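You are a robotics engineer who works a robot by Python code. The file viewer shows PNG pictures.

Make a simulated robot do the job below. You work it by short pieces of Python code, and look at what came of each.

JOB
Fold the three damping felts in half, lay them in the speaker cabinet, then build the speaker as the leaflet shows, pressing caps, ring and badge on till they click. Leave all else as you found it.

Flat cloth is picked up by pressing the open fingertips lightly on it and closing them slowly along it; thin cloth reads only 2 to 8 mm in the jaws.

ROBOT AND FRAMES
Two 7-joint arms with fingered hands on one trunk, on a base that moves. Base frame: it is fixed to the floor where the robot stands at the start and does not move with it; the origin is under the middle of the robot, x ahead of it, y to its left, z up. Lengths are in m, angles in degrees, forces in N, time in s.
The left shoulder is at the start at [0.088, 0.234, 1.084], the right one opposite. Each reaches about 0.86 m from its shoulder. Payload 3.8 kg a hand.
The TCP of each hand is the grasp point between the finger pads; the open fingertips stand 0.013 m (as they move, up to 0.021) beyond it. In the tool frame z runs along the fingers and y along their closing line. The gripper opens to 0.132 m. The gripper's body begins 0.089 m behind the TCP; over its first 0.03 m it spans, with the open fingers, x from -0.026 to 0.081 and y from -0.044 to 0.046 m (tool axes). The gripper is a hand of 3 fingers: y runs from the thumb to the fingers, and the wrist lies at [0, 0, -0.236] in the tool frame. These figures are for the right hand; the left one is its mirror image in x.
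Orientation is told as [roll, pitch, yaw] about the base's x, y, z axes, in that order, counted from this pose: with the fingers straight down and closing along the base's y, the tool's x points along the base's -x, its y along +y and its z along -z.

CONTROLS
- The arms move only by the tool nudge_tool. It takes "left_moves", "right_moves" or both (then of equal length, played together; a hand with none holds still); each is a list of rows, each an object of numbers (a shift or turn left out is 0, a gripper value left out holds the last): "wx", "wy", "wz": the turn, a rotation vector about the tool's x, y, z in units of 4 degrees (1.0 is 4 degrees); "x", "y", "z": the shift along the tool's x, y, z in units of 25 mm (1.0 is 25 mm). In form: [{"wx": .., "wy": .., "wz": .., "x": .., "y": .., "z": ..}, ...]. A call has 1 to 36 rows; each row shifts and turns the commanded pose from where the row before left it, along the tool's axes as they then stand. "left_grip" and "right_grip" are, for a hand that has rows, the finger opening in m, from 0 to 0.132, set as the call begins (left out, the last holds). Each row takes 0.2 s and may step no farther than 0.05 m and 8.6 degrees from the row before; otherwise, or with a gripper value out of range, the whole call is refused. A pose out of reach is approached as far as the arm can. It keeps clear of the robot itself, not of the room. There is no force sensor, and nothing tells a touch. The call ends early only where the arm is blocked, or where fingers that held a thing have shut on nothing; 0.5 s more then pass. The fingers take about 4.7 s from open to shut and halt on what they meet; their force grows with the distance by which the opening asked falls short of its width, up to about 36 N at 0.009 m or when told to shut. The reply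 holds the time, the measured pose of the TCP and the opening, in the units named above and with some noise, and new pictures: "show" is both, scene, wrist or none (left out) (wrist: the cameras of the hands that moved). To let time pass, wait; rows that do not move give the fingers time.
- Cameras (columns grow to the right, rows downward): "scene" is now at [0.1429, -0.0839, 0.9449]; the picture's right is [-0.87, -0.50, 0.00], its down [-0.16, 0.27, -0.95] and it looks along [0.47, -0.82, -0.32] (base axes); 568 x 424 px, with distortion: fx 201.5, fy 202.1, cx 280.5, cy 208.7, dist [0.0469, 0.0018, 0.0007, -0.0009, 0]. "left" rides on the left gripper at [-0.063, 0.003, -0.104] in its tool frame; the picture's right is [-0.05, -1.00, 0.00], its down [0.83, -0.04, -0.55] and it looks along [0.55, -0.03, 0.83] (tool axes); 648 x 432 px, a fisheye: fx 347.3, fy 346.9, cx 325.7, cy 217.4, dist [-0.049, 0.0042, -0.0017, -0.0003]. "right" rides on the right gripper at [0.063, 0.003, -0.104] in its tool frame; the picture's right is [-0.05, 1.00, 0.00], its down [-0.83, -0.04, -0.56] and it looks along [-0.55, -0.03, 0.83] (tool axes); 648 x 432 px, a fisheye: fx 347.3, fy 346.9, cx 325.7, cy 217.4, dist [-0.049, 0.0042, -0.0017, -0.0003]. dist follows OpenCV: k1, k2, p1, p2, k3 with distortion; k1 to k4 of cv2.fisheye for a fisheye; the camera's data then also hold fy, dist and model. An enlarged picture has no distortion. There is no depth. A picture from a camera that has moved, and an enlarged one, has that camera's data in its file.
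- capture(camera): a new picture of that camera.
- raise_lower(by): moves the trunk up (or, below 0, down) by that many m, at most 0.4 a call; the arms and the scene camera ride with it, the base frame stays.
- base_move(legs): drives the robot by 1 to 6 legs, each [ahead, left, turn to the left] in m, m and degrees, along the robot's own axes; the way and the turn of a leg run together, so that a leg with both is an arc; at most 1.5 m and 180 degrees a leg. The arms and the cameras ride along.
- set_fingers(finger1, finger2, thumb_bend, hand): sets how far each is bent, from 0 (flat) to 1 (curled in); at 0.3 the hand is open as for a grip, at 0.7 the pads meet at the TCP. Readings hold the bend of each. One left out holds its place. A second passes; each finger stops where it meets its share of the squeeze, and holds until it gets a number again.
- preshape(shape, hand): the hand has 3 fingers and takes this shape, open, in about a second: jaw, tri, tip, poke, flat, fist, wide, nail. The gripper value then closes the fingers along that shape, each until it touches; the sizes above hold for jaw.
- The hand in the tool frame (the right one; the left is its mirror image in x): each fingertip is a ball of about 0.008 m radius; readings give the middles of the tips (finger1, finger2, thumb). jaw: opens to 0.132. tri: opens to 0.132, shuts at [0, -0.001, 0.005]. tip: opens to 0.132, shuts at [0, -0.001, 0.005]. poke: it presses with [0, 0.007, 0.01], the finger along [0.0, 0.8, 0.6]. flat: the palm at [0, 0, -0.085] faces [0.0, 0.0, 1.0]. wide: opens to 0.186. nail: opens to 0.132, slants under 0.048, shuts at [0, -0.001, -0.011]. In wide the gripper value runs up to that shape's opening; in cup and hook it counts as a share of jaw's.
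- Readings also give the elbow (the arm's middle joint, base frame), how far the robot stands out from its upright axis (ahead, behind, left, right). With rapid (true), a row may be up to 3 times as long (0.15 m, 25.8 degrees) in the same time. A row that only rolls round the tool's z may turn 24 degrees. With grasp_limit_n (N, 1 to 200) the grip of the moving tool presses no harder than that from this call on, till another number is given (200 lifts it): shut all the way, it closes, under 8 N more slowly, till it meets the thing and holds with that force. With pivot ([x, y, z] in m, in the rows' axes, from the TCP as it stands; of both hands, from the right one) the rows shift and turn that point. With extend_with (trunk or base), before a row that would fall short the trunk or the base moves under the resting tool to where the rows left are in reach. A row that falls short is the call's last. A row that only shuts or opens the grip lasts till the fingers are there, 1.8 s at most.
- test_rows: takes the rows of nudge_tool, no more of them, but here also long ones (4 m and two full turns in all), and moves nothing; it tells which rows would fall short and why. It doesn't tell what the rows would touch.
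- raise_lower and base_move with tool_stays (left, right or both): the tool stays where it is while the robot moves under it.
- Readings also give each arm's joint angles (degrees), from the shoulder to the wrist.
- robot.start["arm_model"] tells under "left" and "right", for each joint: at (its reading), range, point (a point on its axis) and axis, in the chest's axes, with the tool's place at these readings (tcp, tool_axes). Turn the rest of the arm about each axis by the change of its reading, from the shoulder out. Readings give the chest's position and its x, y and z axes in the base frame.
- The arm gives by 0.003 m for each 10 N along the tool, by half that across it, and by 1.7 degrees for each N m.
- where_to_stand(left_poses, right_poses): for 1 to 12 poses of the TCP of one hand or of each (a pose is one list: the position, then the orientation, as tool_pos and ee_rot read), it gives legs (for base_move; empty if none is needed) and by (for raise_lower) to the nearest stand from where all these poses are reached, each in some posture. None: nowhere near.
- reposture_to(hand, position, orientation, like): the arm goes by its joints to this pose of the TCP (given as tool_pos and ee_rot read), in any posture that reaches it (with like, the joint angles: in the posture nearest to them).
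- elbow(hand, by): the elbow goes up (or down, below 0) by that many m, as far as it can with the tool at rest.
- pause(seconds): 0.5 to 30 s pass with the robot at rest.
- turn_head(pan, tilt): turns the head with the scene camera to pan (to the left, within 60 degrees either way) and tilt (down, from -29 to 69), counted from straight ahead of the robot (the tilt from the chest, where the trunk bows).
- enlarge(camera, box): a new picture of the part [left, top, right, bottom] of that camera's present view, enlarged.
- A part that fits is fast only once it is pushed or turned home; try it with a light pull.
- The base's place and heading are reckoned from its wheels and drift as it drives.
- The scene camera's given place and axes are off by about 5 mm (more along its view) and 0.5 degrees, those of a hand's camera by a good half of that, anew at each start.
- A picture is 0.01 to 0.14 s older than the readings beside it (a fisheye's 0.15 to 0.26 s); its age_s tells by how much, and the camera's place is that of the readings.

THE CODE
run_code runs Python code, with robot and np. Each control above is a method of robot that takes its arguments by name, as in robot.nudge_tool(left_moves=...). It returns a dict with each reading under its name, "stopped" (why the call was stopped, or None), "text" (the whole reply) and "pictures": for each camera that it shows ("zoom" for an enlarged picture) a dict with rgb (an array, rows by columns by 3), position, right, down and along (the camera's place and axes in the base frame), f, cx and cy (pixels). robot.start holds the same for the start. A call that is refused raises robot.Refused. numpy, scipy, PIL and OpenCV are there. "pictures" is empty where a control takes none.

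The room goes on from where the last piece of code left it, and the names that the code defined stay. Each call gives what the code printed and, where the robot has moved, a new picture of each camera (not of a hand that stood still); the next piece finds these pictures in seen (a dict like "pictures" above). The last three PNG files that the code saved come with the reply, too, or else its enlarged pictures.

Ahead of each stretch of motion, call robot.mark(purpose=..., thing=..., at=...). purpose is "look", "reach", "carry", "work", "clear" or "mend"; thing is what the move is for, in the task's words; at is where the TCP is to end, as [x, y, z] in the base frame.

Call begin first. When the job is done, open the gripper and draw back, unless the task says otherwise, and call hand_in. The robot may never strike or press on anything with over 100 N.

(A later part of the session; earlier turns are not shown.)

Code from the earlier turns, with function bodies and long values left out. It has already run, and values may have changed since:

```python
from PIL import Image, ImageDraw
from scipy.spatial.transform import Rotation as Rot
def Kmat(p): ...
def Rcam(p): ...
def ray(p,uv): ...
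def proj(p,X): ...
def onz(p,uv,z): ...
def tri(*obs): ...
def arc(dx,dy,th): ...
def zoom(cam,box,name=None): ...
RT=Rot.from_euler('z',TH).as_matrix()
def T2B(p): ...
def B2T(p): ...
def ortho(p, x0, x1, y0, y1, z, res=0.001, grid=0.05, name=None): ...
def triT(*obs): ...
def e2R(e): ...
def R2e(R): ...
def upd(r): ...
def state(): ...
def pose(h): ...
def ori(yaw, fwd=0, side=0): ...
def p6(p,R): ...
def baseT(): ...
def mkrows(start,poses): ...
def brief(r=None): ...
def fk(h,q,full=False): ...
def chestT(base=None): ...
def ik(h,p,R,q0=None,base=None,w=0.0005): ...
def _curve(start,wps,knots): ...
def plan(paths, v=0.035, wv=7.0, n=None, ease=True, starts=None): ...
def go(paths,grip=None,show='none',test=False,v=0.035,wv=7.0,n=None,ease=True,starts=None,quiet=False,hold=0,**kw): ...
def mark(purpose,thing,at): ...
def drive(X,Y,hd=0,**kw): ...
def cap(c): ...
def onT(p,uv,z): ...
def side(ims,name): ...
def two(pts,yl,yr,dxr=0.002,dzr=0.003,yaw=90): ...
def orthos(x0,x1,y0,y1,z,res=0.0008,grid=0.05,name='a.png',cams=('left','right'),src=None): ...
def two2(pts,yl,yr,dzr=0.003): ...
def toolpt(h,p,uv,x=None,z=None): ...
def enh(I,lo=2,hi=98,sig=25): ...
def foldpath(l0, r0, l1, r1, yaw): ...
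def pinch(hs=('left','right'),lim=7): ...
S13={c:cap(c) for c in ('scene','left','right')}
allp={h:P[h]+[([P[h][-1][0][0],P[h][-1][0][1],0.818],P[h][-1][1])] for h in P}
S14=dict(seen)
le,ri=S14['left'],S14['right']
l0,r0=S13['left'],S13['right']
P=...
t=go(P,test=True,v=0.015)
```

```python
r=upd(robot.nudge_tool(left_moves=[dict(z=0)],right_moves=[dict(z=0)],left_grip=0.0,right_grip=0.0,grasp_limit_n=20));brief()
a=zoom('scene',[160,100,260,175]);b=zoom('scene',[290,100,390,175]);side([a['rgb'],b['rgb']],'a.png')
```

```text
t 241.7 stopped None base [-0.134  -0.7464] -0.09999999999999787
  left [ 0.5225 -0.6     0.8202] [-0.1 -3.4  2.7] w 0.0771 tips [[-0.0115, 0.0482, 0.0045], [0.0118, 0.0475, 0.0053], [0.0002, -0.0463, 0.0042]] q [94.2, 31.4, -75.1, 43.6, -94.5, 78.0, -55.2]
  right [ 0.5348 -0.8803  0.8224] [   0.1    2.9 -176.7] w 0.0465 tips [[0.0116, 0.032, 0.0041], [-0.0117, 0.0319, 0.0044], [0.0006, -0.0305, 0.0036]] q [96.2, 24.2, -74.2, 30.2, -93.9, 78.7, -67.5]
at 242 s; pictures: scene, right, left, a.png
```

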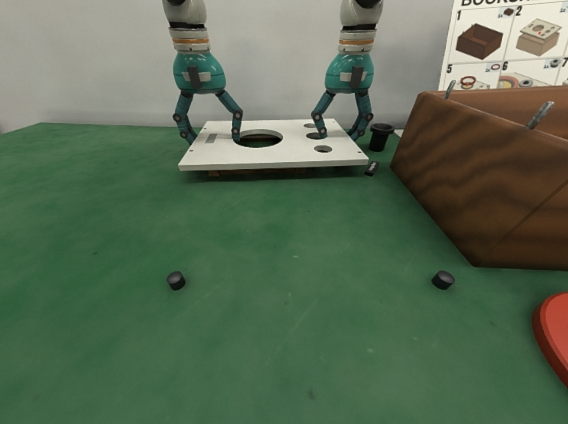

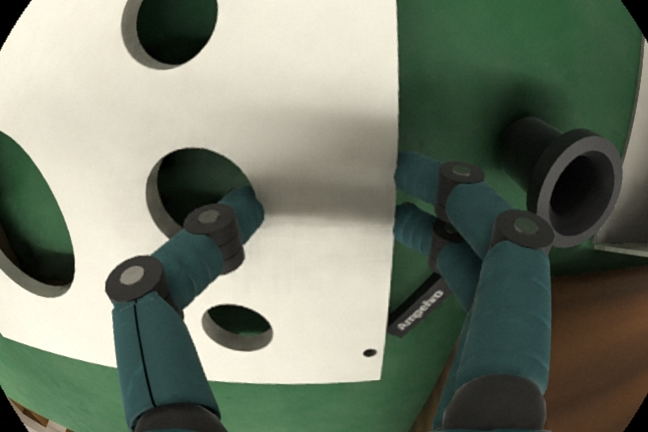

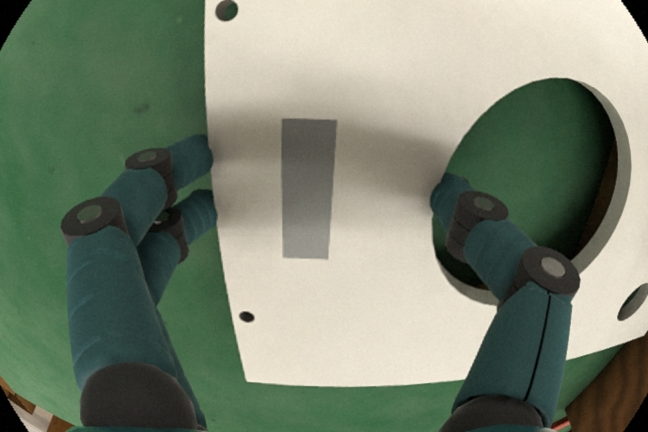

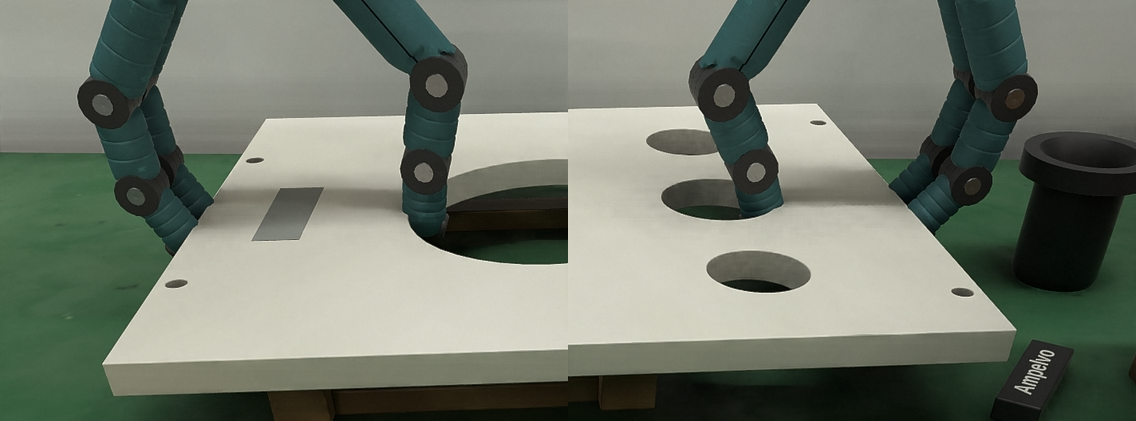

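```python
def rigid(steps,centre=None,hs=('left','right')):
    # steps: list of (translation, rotvec deg) relative to now
    cur={h:pose(h) for h in hs}; c=np.array(centre) if centre is not None else np.mean([cur[h][0] for h in hs],0)
    out={h:[] for h in hs}
    for t,w in steps:
        Q=Rot.from_rotvec(w,degrees=True).as_matrix()
        for h in hs: out[h].append((c+Q@(cur[h][0]-c)+np.array(t),Q@cur[h][1]))
    return out
mark('carry','baffle',[0.325,-1.02,0.932])
P=rigid([((0,0,0.03),(0,0,0))]); r=go(P,v=0.008)
a=cap('left');b=cap('right');side([a['rgb'],b['rgb']],'a.png')
print(r['left_gripper_width'],r['right_gripper_width'])
```

```text
t 243.5 stopped None base [-0.1341 -0.7464] -0.09999999999999787
  left [ 0.5233 -0.6     0.8502] [-0.1 -3.3  2.7] w 0.0768 tips [[-0.0115, 0.0482, 0.0045], [0.0118, 0.0475, 0.0053], [0.0002, -0.0463, 0.0042]] q [96.4, 33.3, -74.5, 46.0, -93.7, 80.7, -54.2]
  right [ 0.5351 -0.881   0.8528] [   0.1    2.8 -176.7] w 0.0465 tips [[0.0116, 0.032, 0.0041], [-0.0117, 0.0319, 0.0044], [0.0006, -0.0305, 0.0036]] q [98.3, 26.9, -73.8, 34.4, -93.3, 81.5, -65.5]
0.0768 0.0465
at 244 s; pictures: scene, right, left, a.png
```

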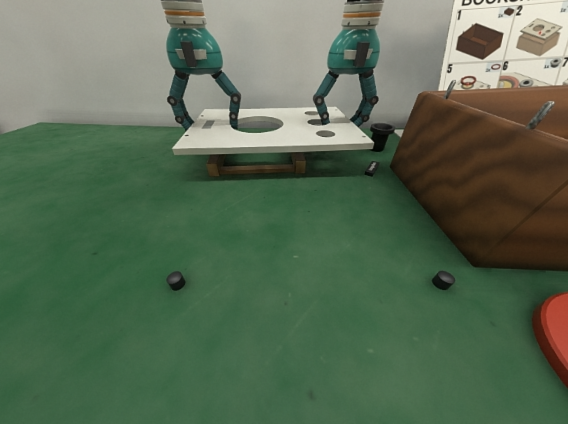

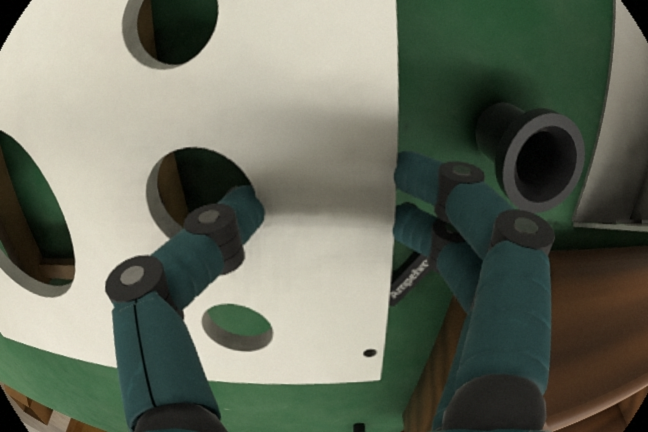

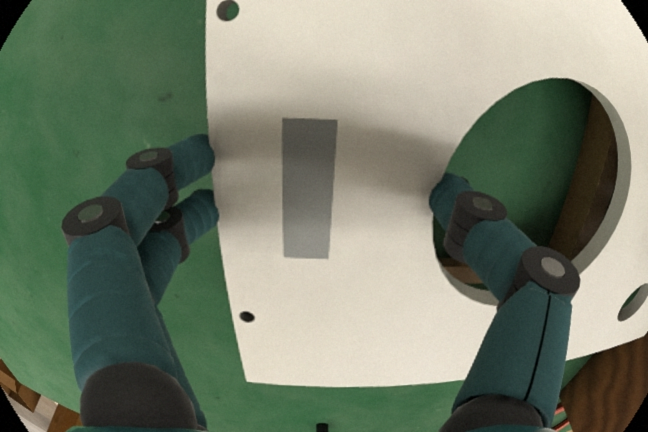

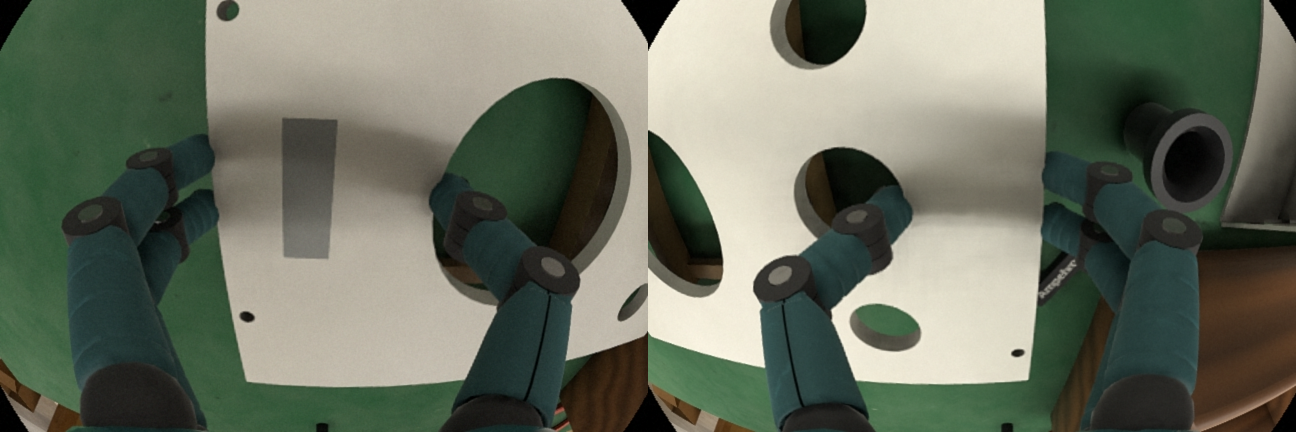

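```python
P=rigid([((-0.02,0,0.08),(0,0,-1)),((-0.08,0,0.145),(0,0,-3)),((-0.135,0,0.165),(0,0,-4.2))])
t=go(P,test=True,v=0.022)
if 'every row' in t['text']:
    r=go(P,v=0.022)
    if not r['stopped']:
        r=drive(-0.21,-1.165)
```

```text
13 rows: every row is in reach
left fingertips at the last pose, as now bent (base frame): [[0.596, -1.086, 1.011], [0.574, -1.078, 1.01], [0.552, -1.17, 1.012]]
right fingertips at the last pose, as now bent (base frame): [[0.468, -1.424, 1.013], [0.445, -1.415, 1.011], [0.478, -1.36, 1.013]]
t 246.6 stopped None base [-0.1341 -0.7464] -0.09999999999999787
  left [ 0.3978 -0.5996  1.0153] [-0.1 -3.1 -1.4] w 0.0771 tips [[-0.0115, 0.0482, 0.0045], [0.0118, 0.0475, 0.0053], [0.0002, -0.0463, 0.0042]] q [104.7, 56.3, -67.4, 91.4, -84.4, 96.0, -32.4]
  right [ 0.3888 -0.8805  1.017 ] [  0.    2.9 179.1] w 0.0465 tips [[0.0116, 0.032, 0.0041], [-0.0117, 0.0319, 0.0044], [0.0006, -0.0305, 0.0036]] q [105.0, 54.7, -66.8, 92.4, -84.2, 96.7, -27.6]
t 251.1 stopped None base [-0.2098 -1.1648] -0.3999999999999986
  left [ 0.322  -1.0201  1.015 ] [-0.1 -3.1 -1.3] w 0.0771 tips [[-0.0115, 0.0482, 0.0045], [0.0118, 0.0475, 0.0053], [0.0002, -0.0463, 0.0042]] q [104.7, 56.2, -67.4, 91.2, -84.3, 96.0, -32.5]
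  right [ 0.3132 -1.3011  1.0169] [  0.    2.8 179.1] w 0.0465 tips [[0.0116, 0.032, 0.0041], [-0.0117, 0.0319, 0.0044], [0.0006, -0.0305, 0.0036]] q [105.0, 54.7, -66.8, 92.3, -84.2, 96.8, -27.7]
at 251 s; pictures: scene, right, left
```

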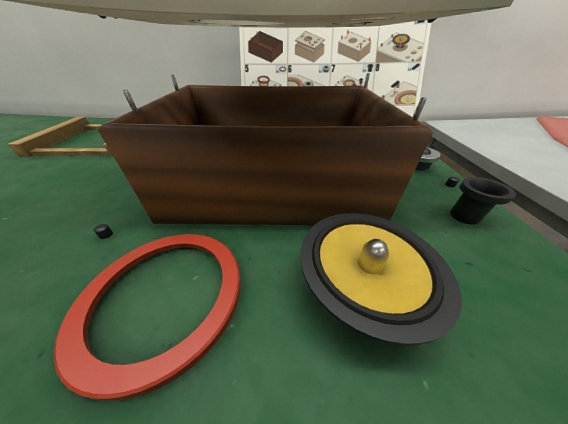

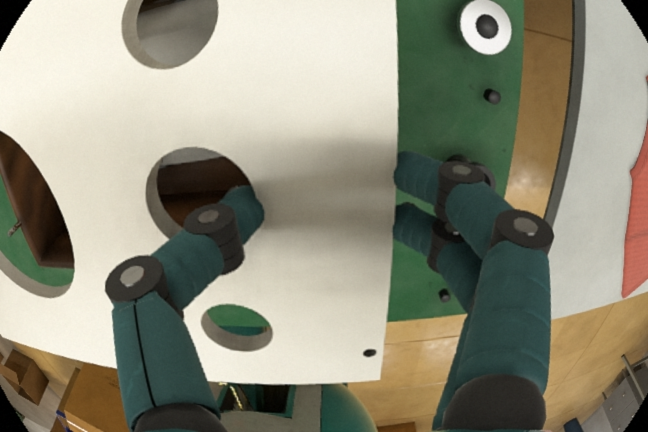

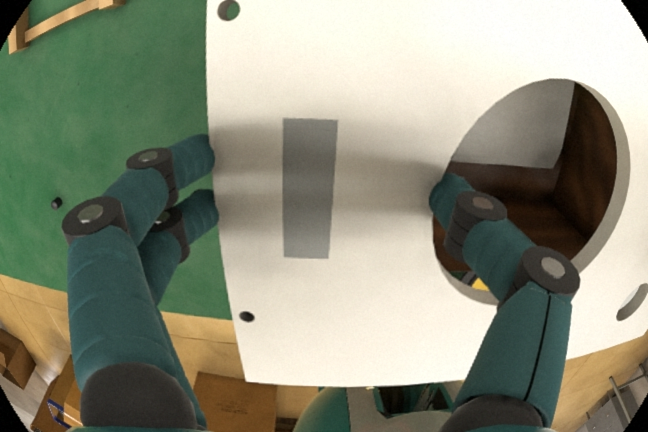

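```python
zL=zoom('scene',[90,65,190,140]);zR=zoom('scene',[345,65,445,140]);ZP=(zL,zR)
def big(p,k=2): return Image.fromarray(p['rgb']).resize((p['rgb'].shape[1]*k,p['rgb'].shape[0]*k),Image.BICUBIC)
big(zL).save('a.png');big(zR).save('b.png')
print({k:v for k,v in zL.items() if k!='rgb'},B2T(zL['position']))
```

```text
{'position': array([-0.009 , -1.5278,  0.9948]), 'right': array([-0.3269, -0.9451, -0.0002]), 'down': array([-0.6078,  0.2104, -0.7657]), 'along': array([ 0.7237, -0.2502, -0.6432]), 'f': 1157.3, 'cx': 1058.0, 'cy': 797.8, 'age_s': 0.094} [-0.0159 -1.1673  0.9948]
at 251 s; pictures: a.png, b.png
```

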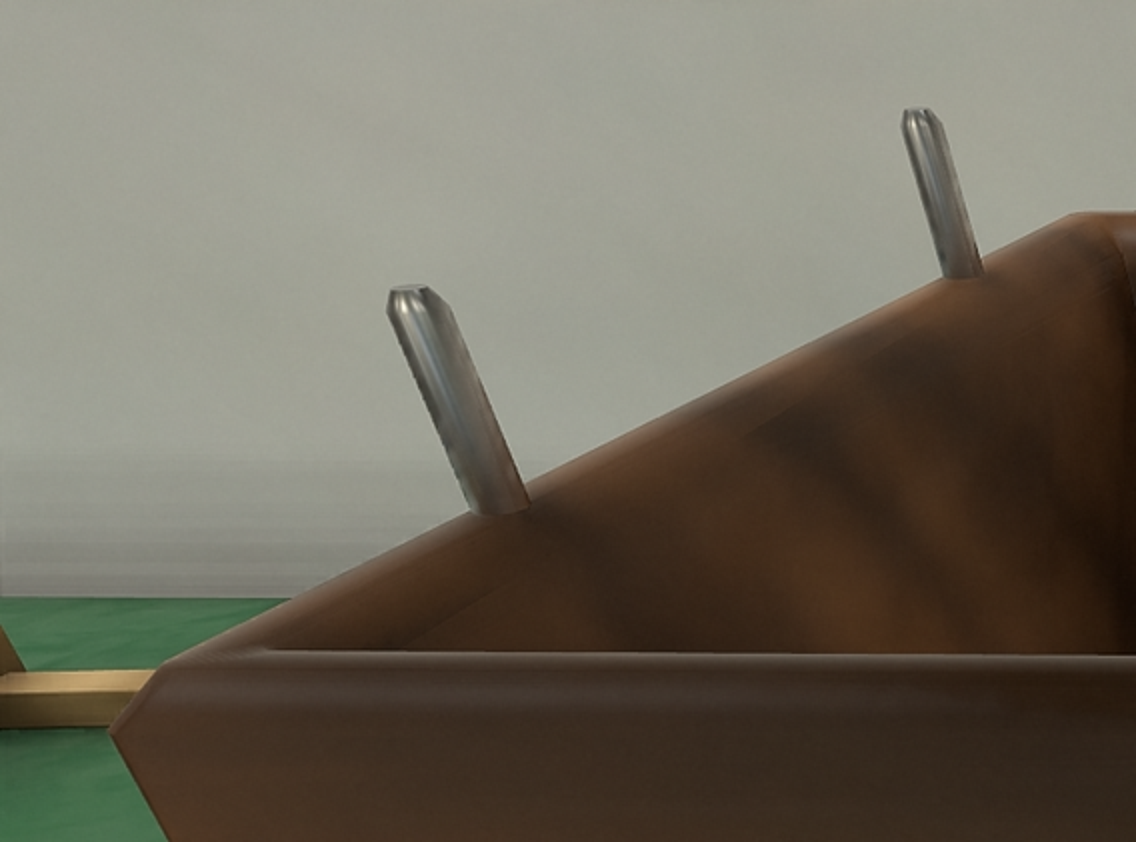

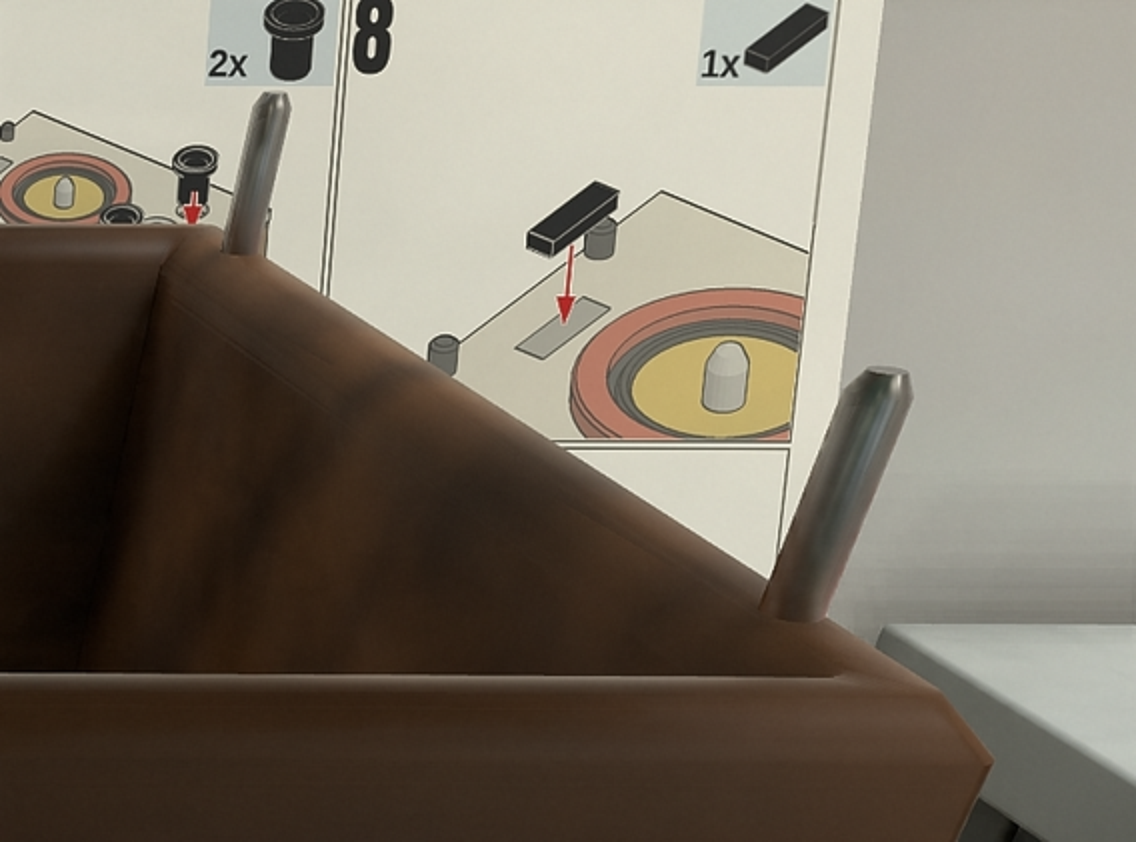

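```python
def h2(u,v): return (u/2-0.25,v/2-0.25)
tips={'NL':(zL,h2(409,287)),'FL':(zL,h2(917,109)),'FR':(zR,h2(272,94)),'NR':(zR,h2(887,370))}
bases={'NL':(zL,h2(498,508)),'FL':(zL,h2(963,273)),'FR':(zR,h2(243,251)),'NR':(zR,h2(793,613))}
for k in tips: print(k,onT(*tips[k],0.9425),onT(*bases[k],0.919))
le,ri=cap('left'),cap('right')
zl=pose('left')[0][2];zr=pose('right')[0][2]
print('holes L',onT(le,(248,317),zl-0.001),onT(le,(228,10),zl-0.001),'R',onT(ri,(369.5,352.5),zr-0.001))
zz=zoom('right',[300,0,460,100]);side([zz['rgb']],'a.png')
```

```text
NL [ 0.2653 -0.9834  0.9425] [ 0.27   -0.9799  0.919 ]
FL [ 0.392  -0.9878  0.9425] [ 0.4023 -0.9832  0.919 ]
FR [ 0.4166 -1.3216  0.9425] [ 0.4273 -1.3266  0.919 ]
NR [ 0.2312 -1.3207  0.9425] [ 0.2346 -1.3232  0.919 ]
holes L [ 0.2598 -0.9854  1.014 ] [ 0.3875 -0.9878  1.014 ] R [ 0.2233 -1.3184  1.0159]
at 251 s; pictures: a.png
```

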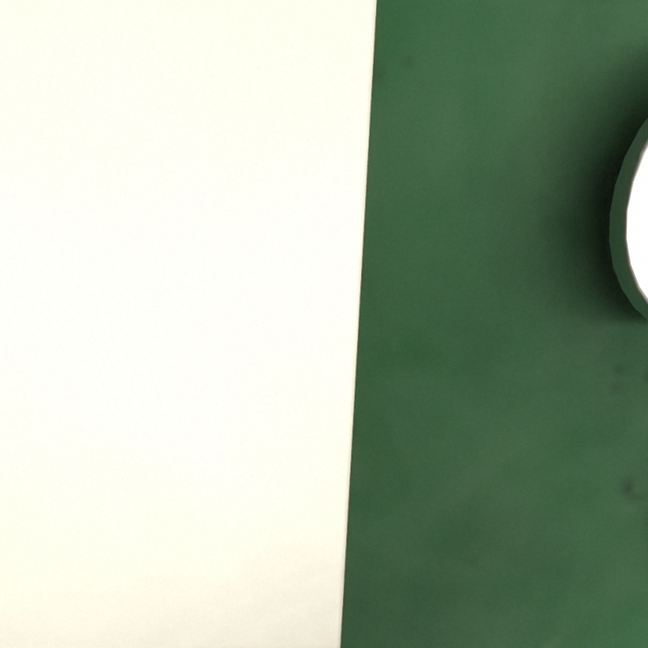

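```python
r=go(rigid([((0.005,0,-0.053),(0,0,0))]),v=0.012)
zL2=zoom('scene',[70,35,190,125]);zR2=zoom('scene',[345,40,465,130])
big(zL2).save('a.png');big(zR2).save('b.png')
```

```text
t 252.8 stopped None base [-0.2098 -1.1649] -0.3999999999999986
  left [ 0.327  -1.0202  0.9614] [-0.1 -3.  -1.4] w 0.0768 tips [[-0.0115, 0.0482, 0.0045], [0.0118, 0.0475, 0.0053], [0.0002, -0.0463, 0.0042]] q [99.8, 55.0, -69.3, 91.8, -88.4, 91.1, -32.6]
  right [ 0.3176 -1.3009  0.9641] [  0.1   2.8 179. ] w 0.0465 tips [[0.0116, 0.032, 0.0041], [-0.0117, 0.0319, 0.0044], [0.0006, -0.0305, 0.0036]] q [100.2, 53.6, -68.9, 93.1, -88.4, 92.1, -27.7]
at 253 s; pictures: scene, right, left, a.png, b.png
```

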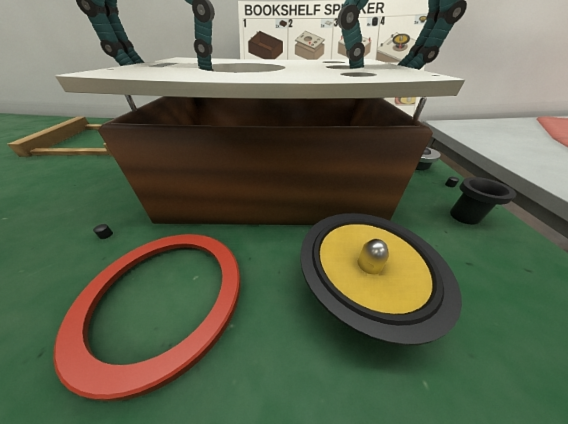

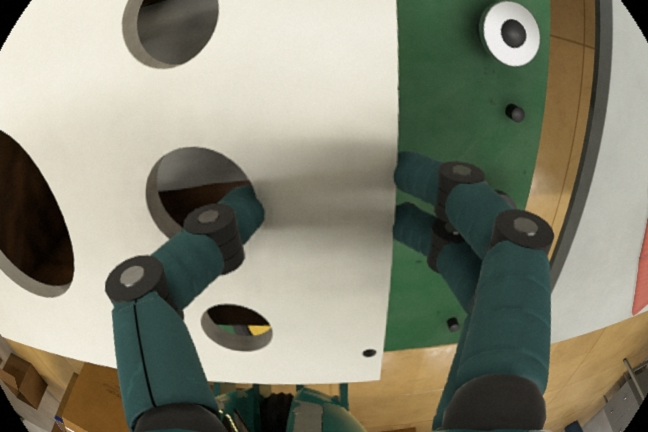

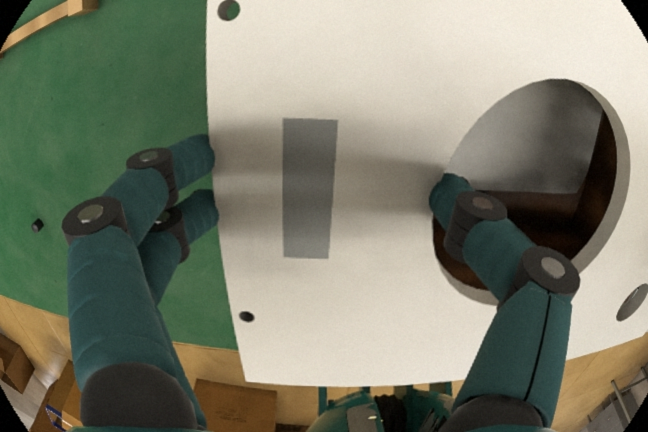

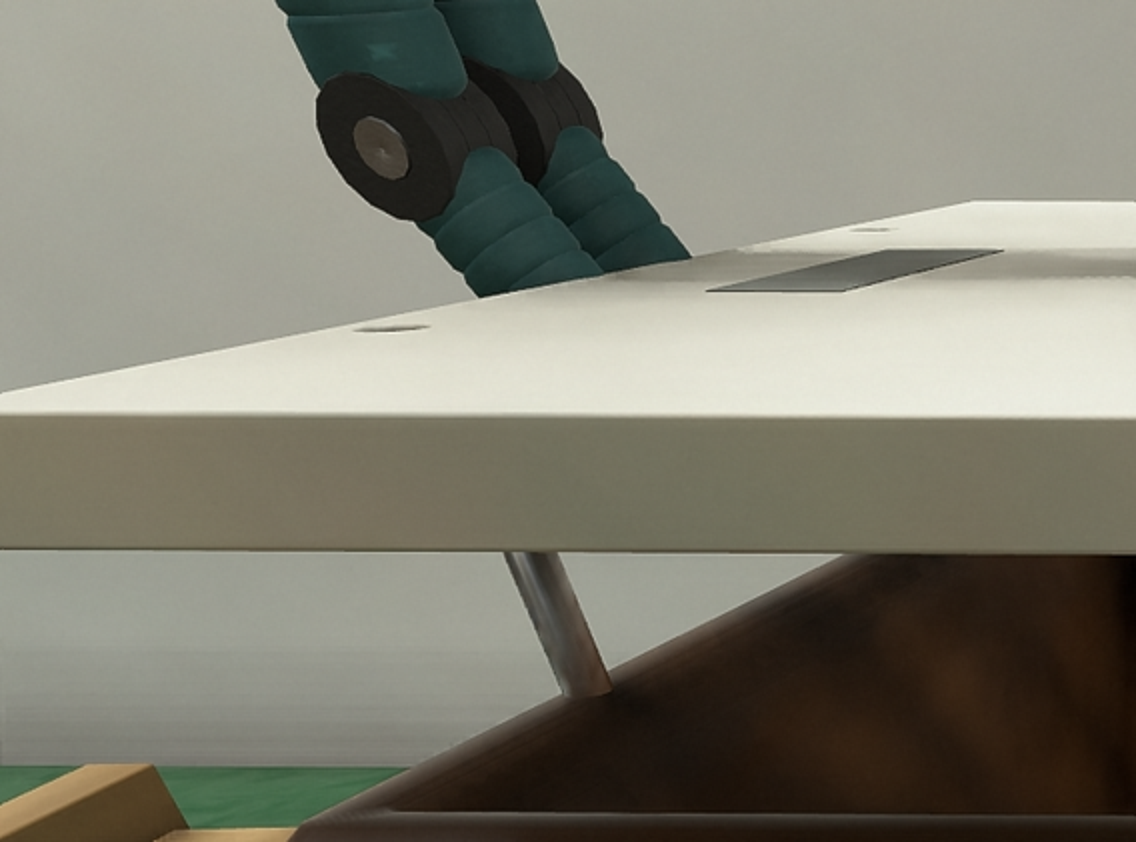

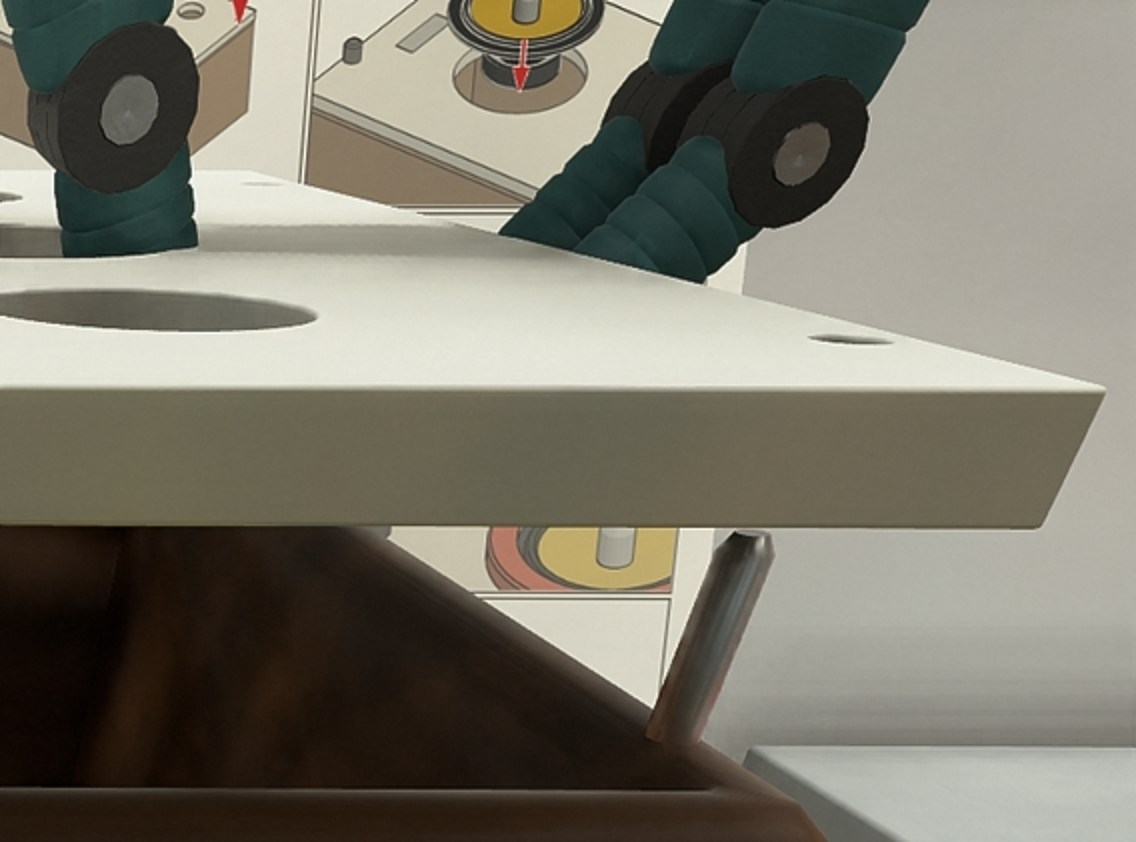

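```python
holes={'NL':(zL2,h2(391,328)),'FL':(zL2,h2(871,230)),'FR':(zR2,h2(260,184)),'NR':(zR2,h2(851,339))}
def rayT(p,uv):
    o,v=ray(p,uv); return B2T(o),v@RT
def az(p,uv):
    o,v=rayT(p,uv); return np.arctan2(v[1],v[0])
def el(p,uv):
    o,v=rayT(p,uv); return np.arctan2(v[2],np.hypot(v[0],v[1]))
pinxy={'NL':(0.268,-0.9817),'FL':(0.396,-0.986),'FR':(0.421,-1.323),'NR':(0.2336,-1.322)}
def fit(holes):
    A=[];b=[];o=B2T(zL['position']);c=np.mean(list(pinxy.values()),0)
    for k in holes:
        p=np.array(pinxy[k]);d=p-o[:2];D=np.linalg.norm(d);n=np.array([-d[1],d[0]])/D
        e=(az(*tips[k])-az(*holes[k]))*D; eb=(az(*bases[k])-az(*tips[k]))*D
        print(k,'need %.2f mm, base-tip %.2f mm'%(e*1e3,eb*1e3),'z hole %.4f tip %.4f base %.4f'%tuple(o[2]+D*np.tan(el(*x[k])) for x in (holes,tips,bases)))
        rr=p-c; A.append([n[0],n[1],n@np.array([-rr[1],rr[0]])]); b.append(e)
    A=np.array(A);b=np.array(b);x=np.linalg.lstsq(A,b,rcond=None)[0]
    print('dx,dy mm',x[:2]*1e3,'yaw',np.degrees(x[2]),'res',(A@x-b)*1e3,'sd per 0.1mm',np.sqrt(np.diag(np.linalg.inv(A.T@A)))*[0.1,0.1,1e-4*57.3]); return x,c
x,c=fit(holes)
zz=zoom('left',[200,0,260,40]);big(zz,1).save('a.png')
```

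```text
NL need -4.76 mm, base-tip 0.37 mm z hole 0.9617 tip 0.9420 base 0.9196
FL need -5.22 mm, base-tip 0.06 mm z hole 0.9608 tip 0.9420 base 0.9201
FR need -0.45 mm, base-tip -1.10 mm z hole 0.9601 tip 0.9420 base 0.9202
NR need 1.95 mm, base-tip -0.27 mm z hole 0.9613 tip 0.9420 base 0.9194
dx,dy mm [ 6.1864 -1.3392] yaw -0.5709818254564946 res [-0.1681  0.2248 -0.1566  0.0971] sd per 0.1mm [0.1101 0.105  0.0547]
at 253 s; pictures: a.png
```

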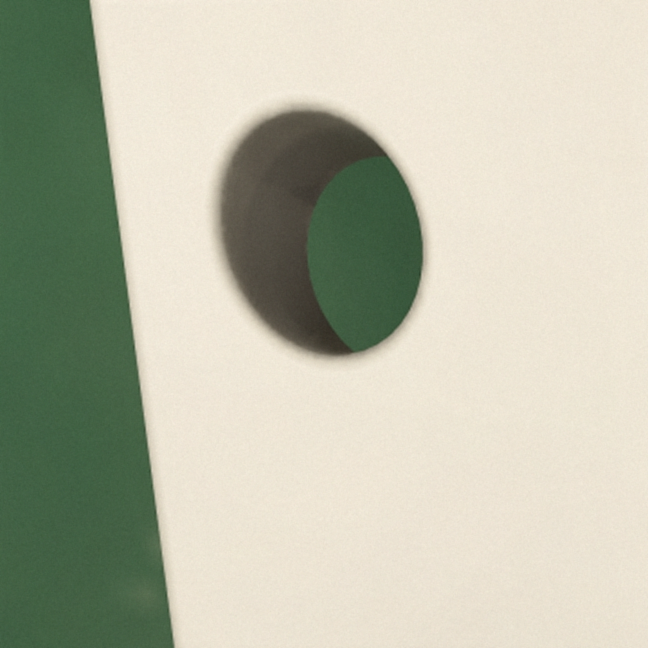

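```python
r=go(rigid([((0.0062,-0.0013,-0.003),(0,0,-0.57))],centre=np.r_[c,0.96]),n=3,ease=False,hold=1)
zL2=zoom('scene',[70,35,190,125]);zR2=zoom('scene',[345,40,465,130])
big(zL2).save('a.png');big(zR2).save('b.png')
zz=zoom('left',[200,0,260,40]);big(zz,1).save('c.png')
```

```text
t 254.0 stopped None base [-0.2098 -1.1649] -0.3999999999999986
  left [ 0.3343 -1.0214  0.9591] [ 0.  -3.  -1.8] w 0.0768 tips [[-0.0115, 0.0482, 0.0045], [0.0118, 0.0475, 0.0053], [0.0002, -0.0463, 0.0042]] q [99.9, 53.9, -69.6, 89.7, -88.7, 91.0, -34.1]
  right [ 0.3227 -1.3022  0.9608] [  0.    2.8 178.5] w 0.0465 tips [[0.0116, 0.032, 0.0041], [-0.0117, 0.0319, 0.0044], [0.0006, -0.0305, 0.0036]] q [100.0, 53.3, -69.0, 91.9, -88.7, 91.8, -28.1]
at 254 s; pictures: scene, right, left, a.png, b.png, c.png
```

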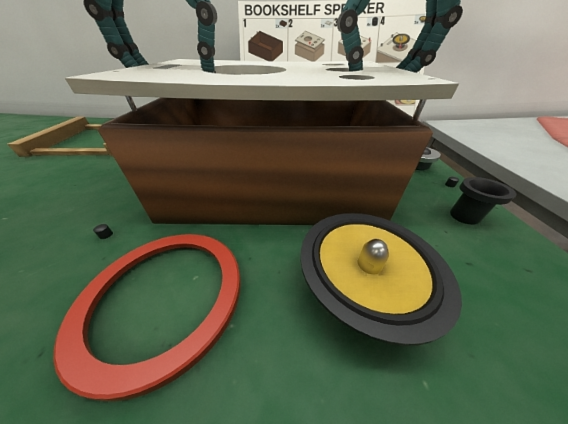

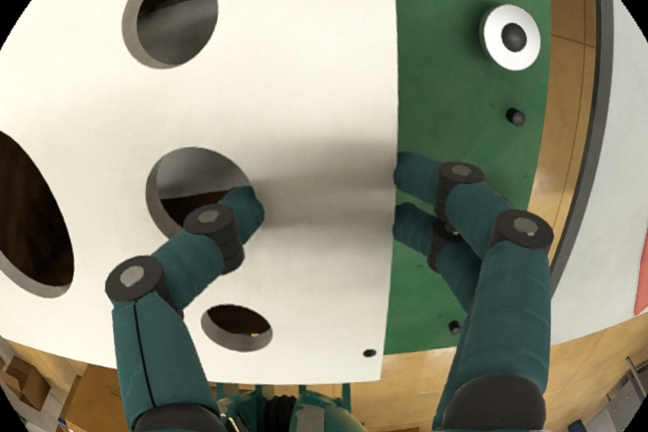

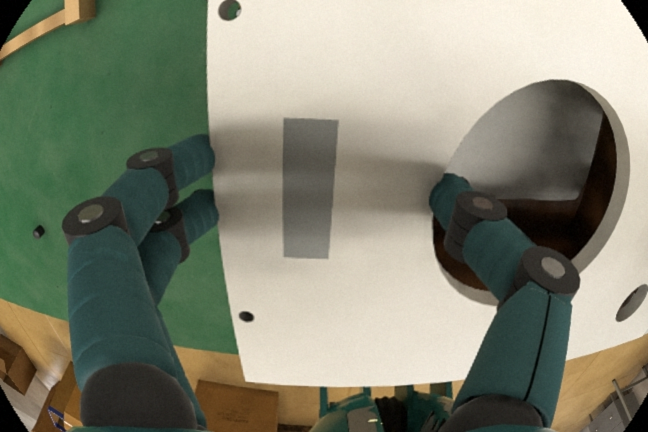

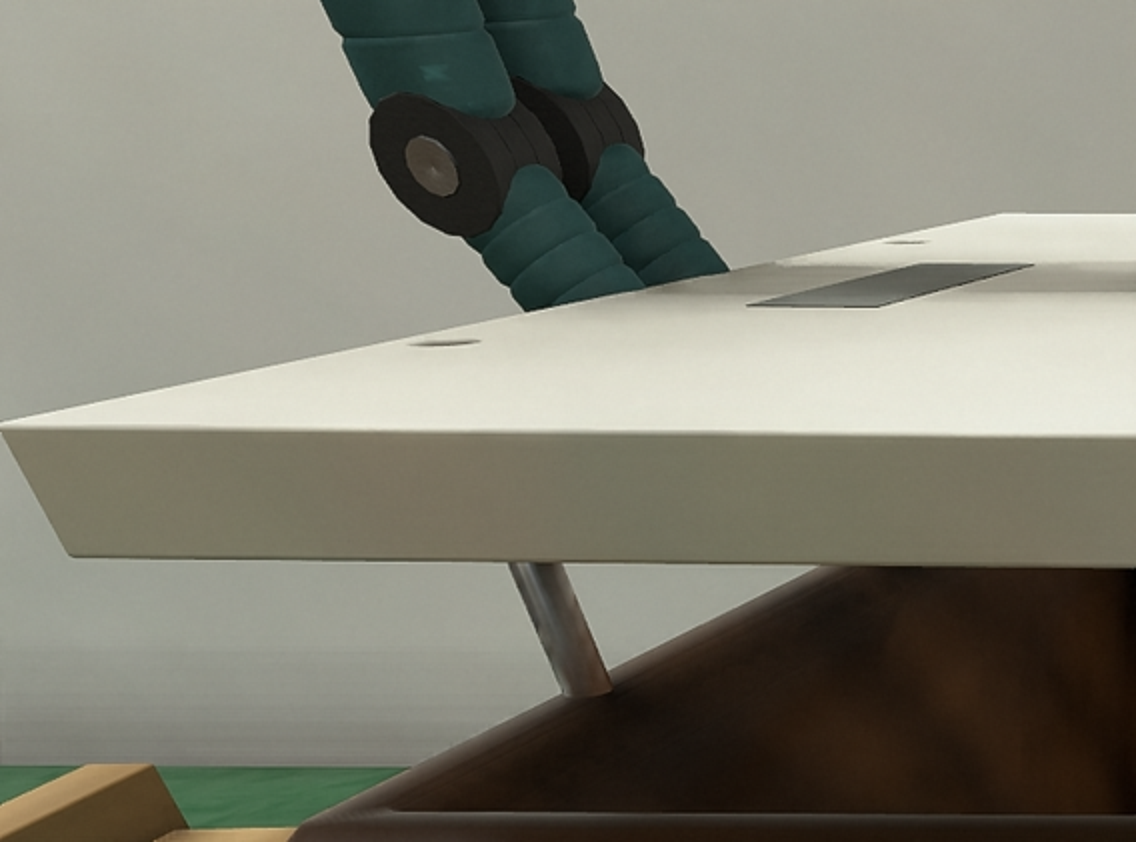

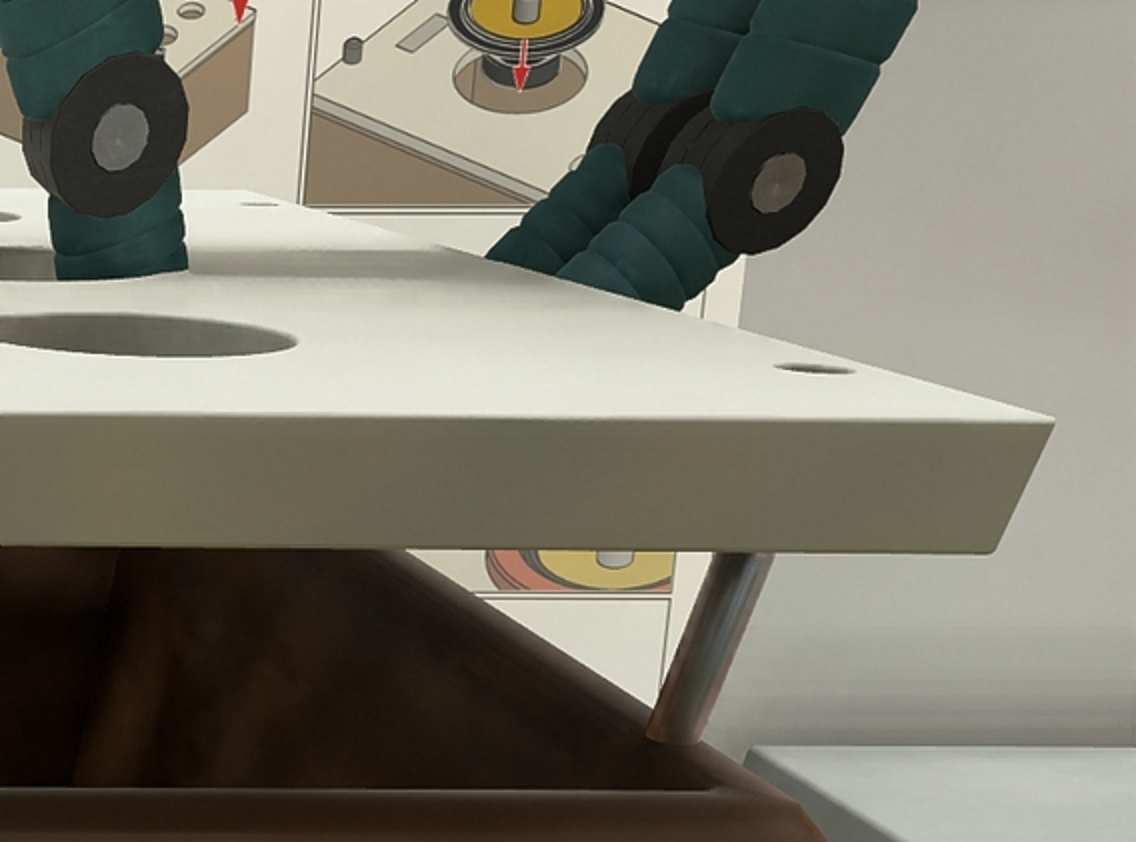

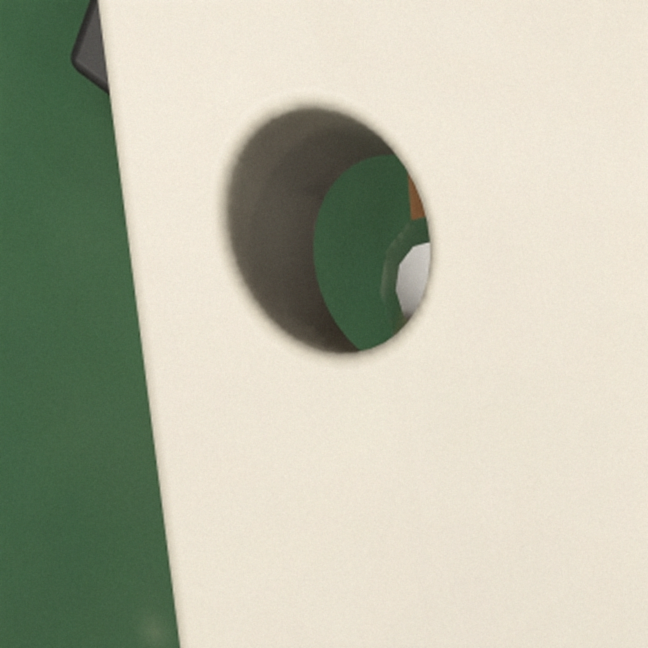

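```python
holes={'NL':(zL2,h2(444,343)),'FL':(zL2,h2(907,242)),'FR':(zR2,h2(259,204)),'NR':(zR2,h2(815,369))}
x,c=fit(holes)
print('check bases',(az(zL2,h2(587,690))-az(*bases['NL']))*340,(az(zR2,h2(673,738))-az(*bases['NR']))*294)
```

```text
NL need -0.00 mm, base-tip 0.37 mm z hole 0.9598 tip 0.9420 base 0.9196
FL need -0.07 mm, base-tip 0.06 mm z hole 0.9589 tip 0.9420 base 0.9201
FR need 0.16 mm, base-tip -1.10 mm z hole 0.9571 tip 0.9420 base 0.9202
NR need -0.28 mm, base-tip -0.27 mm z hole 0.9583 tip 0.9420 base 0.9194
dx,dy mm [-0.0339 -0.2563] yaw 0.128493021909908 res [-0.1011  0.1352 -0.0942  0.0584] sd per 0.1mm [0.1101 0.105  0.0547]
check bases -0.05858241679862264 0.006874403777435756
at 254 s; pictures: none, as the robot has not moved
```

```python
mark('carry','baffle',[0.334,-1.021,0.932])
pl0=pose('left')[0];pr0=pose('right')[0]
r=go(rigid([((0,-0.0002,-0.011),(-0.15,-0.2,0.05))],centre=np.r_[c,0.96]),n=5,ease=False,hold=1)
print(pose('left')[0]-pl0,pose('right')[0]-pr0)
zz=zoom('left',[200,0,260,40]);big(zz,1).save('c.png')
```

```text
t 255.3 stopped None base [-0.2098 -1.1649] -0.3999999999999986
  left [ 0.3343 -1.0217  0.9471] [-0.1 -3.  -1.8] w 0.0768 tips [[-0.0115, 0.0482, 0.0045], [0.0118, 0.0475, 0.0053], [0.0002, -0.0463, 0.0042]] q [98.8, 53.7, -69.9, 89.9, -89.6, 89.9, -34.0]
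  right [ 0.3228 -1.3025  0.95  ] [  0.1   2.8 178.5] w 0.0465 tips [[0.0116, 0.032, 0.0041], [-0.0117, 0.0319, 0.0044], [0.0006, -0.0305, 0.0036]] q [99.0, 53.0, -69.5, 92.0, -89.6, 90.9, -27.9]
[ 0.     -0.0003 -0.012 ] [ 0.0001 -0.0003 -0.0108]
at 255 s; pictures: scene, right, left, c.png
```

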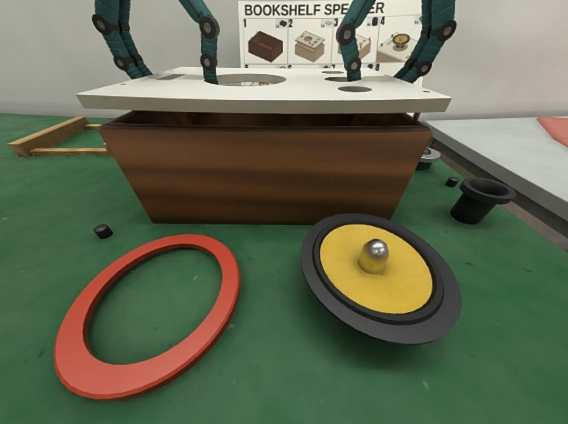

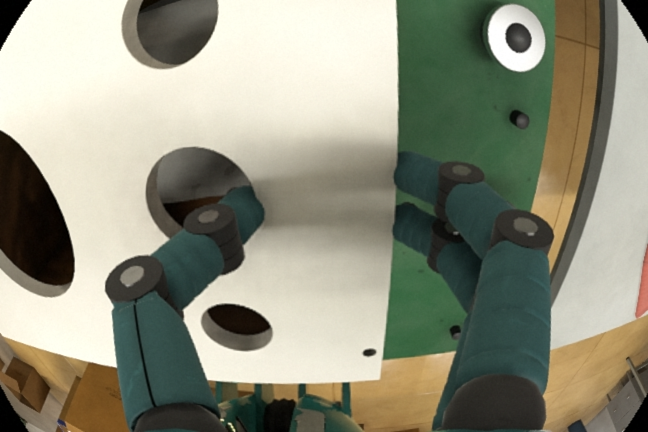

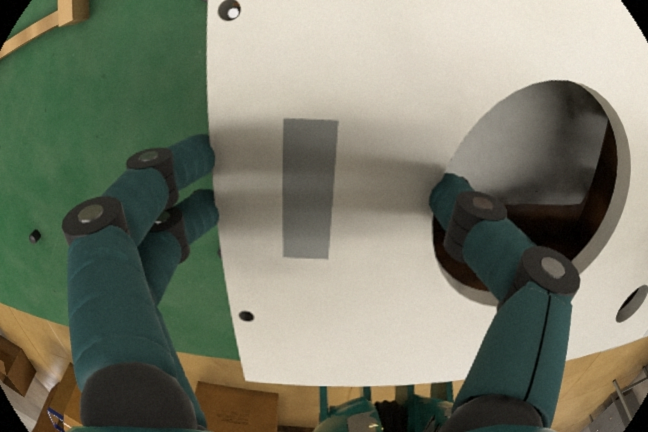

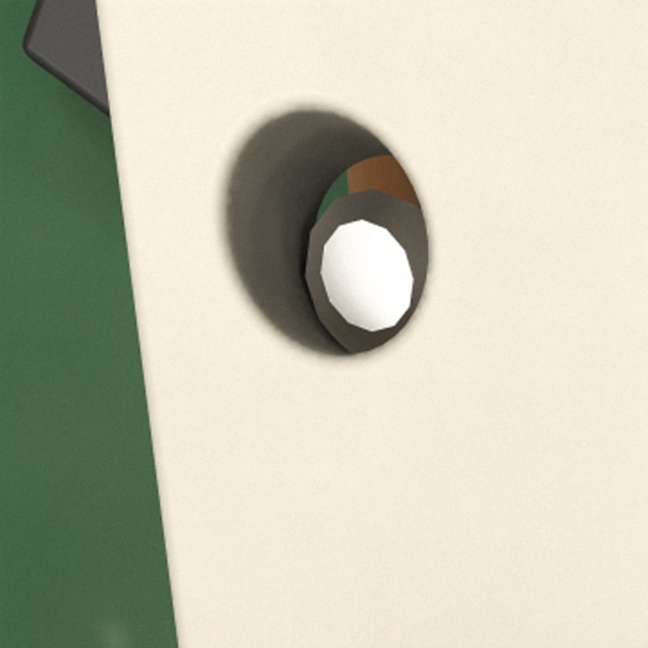

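```python
pl0=pose('left')[0];pr0=pose('right')[0]
r=go(rigid([((-0.0003,0,-0.0165),(0,0,0))]),n=6,ease=True,hold=1)
print(pose('left')[0]-pl0,pose('right')[0]-pr0)
zL2=zoom('scene',[70,65,190,155]);zR2=zoom('scene',[345,65,465,155]);side([zL2['rgb'],zR2['rgb']],'a.png')
```

```text
t 256.8 stopped None base [-0.2098 -1.1649] -0.3999999999999986
  left [ 0.3343 -1.0219  0.9322] [-0.2 -3.  -1.8] w 0.0768 tips [[-0.0115, 0.0482, 0.0045], [0.0118, 0.0475, 0.0053], [0.0002, -0.0463, 0.0042]] q [97.4, 53.3, -70.5, 90.1, -90.7, 88.5, -33.9]
  right [ 0.3222 -1.3025  0.935 ] [  0.1   2.8 178.4] w 0.0465 tips [[0.0116, 0.032, 0.0041], [-0.0117, 0.0319, 0.0044], [0.0006, -0.0305, 0.0036]] q [97.7, 52.7, -70.1, 92.3, -90.8, 89.6, -27.7]
[-0.0001 -0.0001 -0.0149] [-0.0005  0.     -0.015 ]
at 257 s; pictures: scene, right, left, a.png
```

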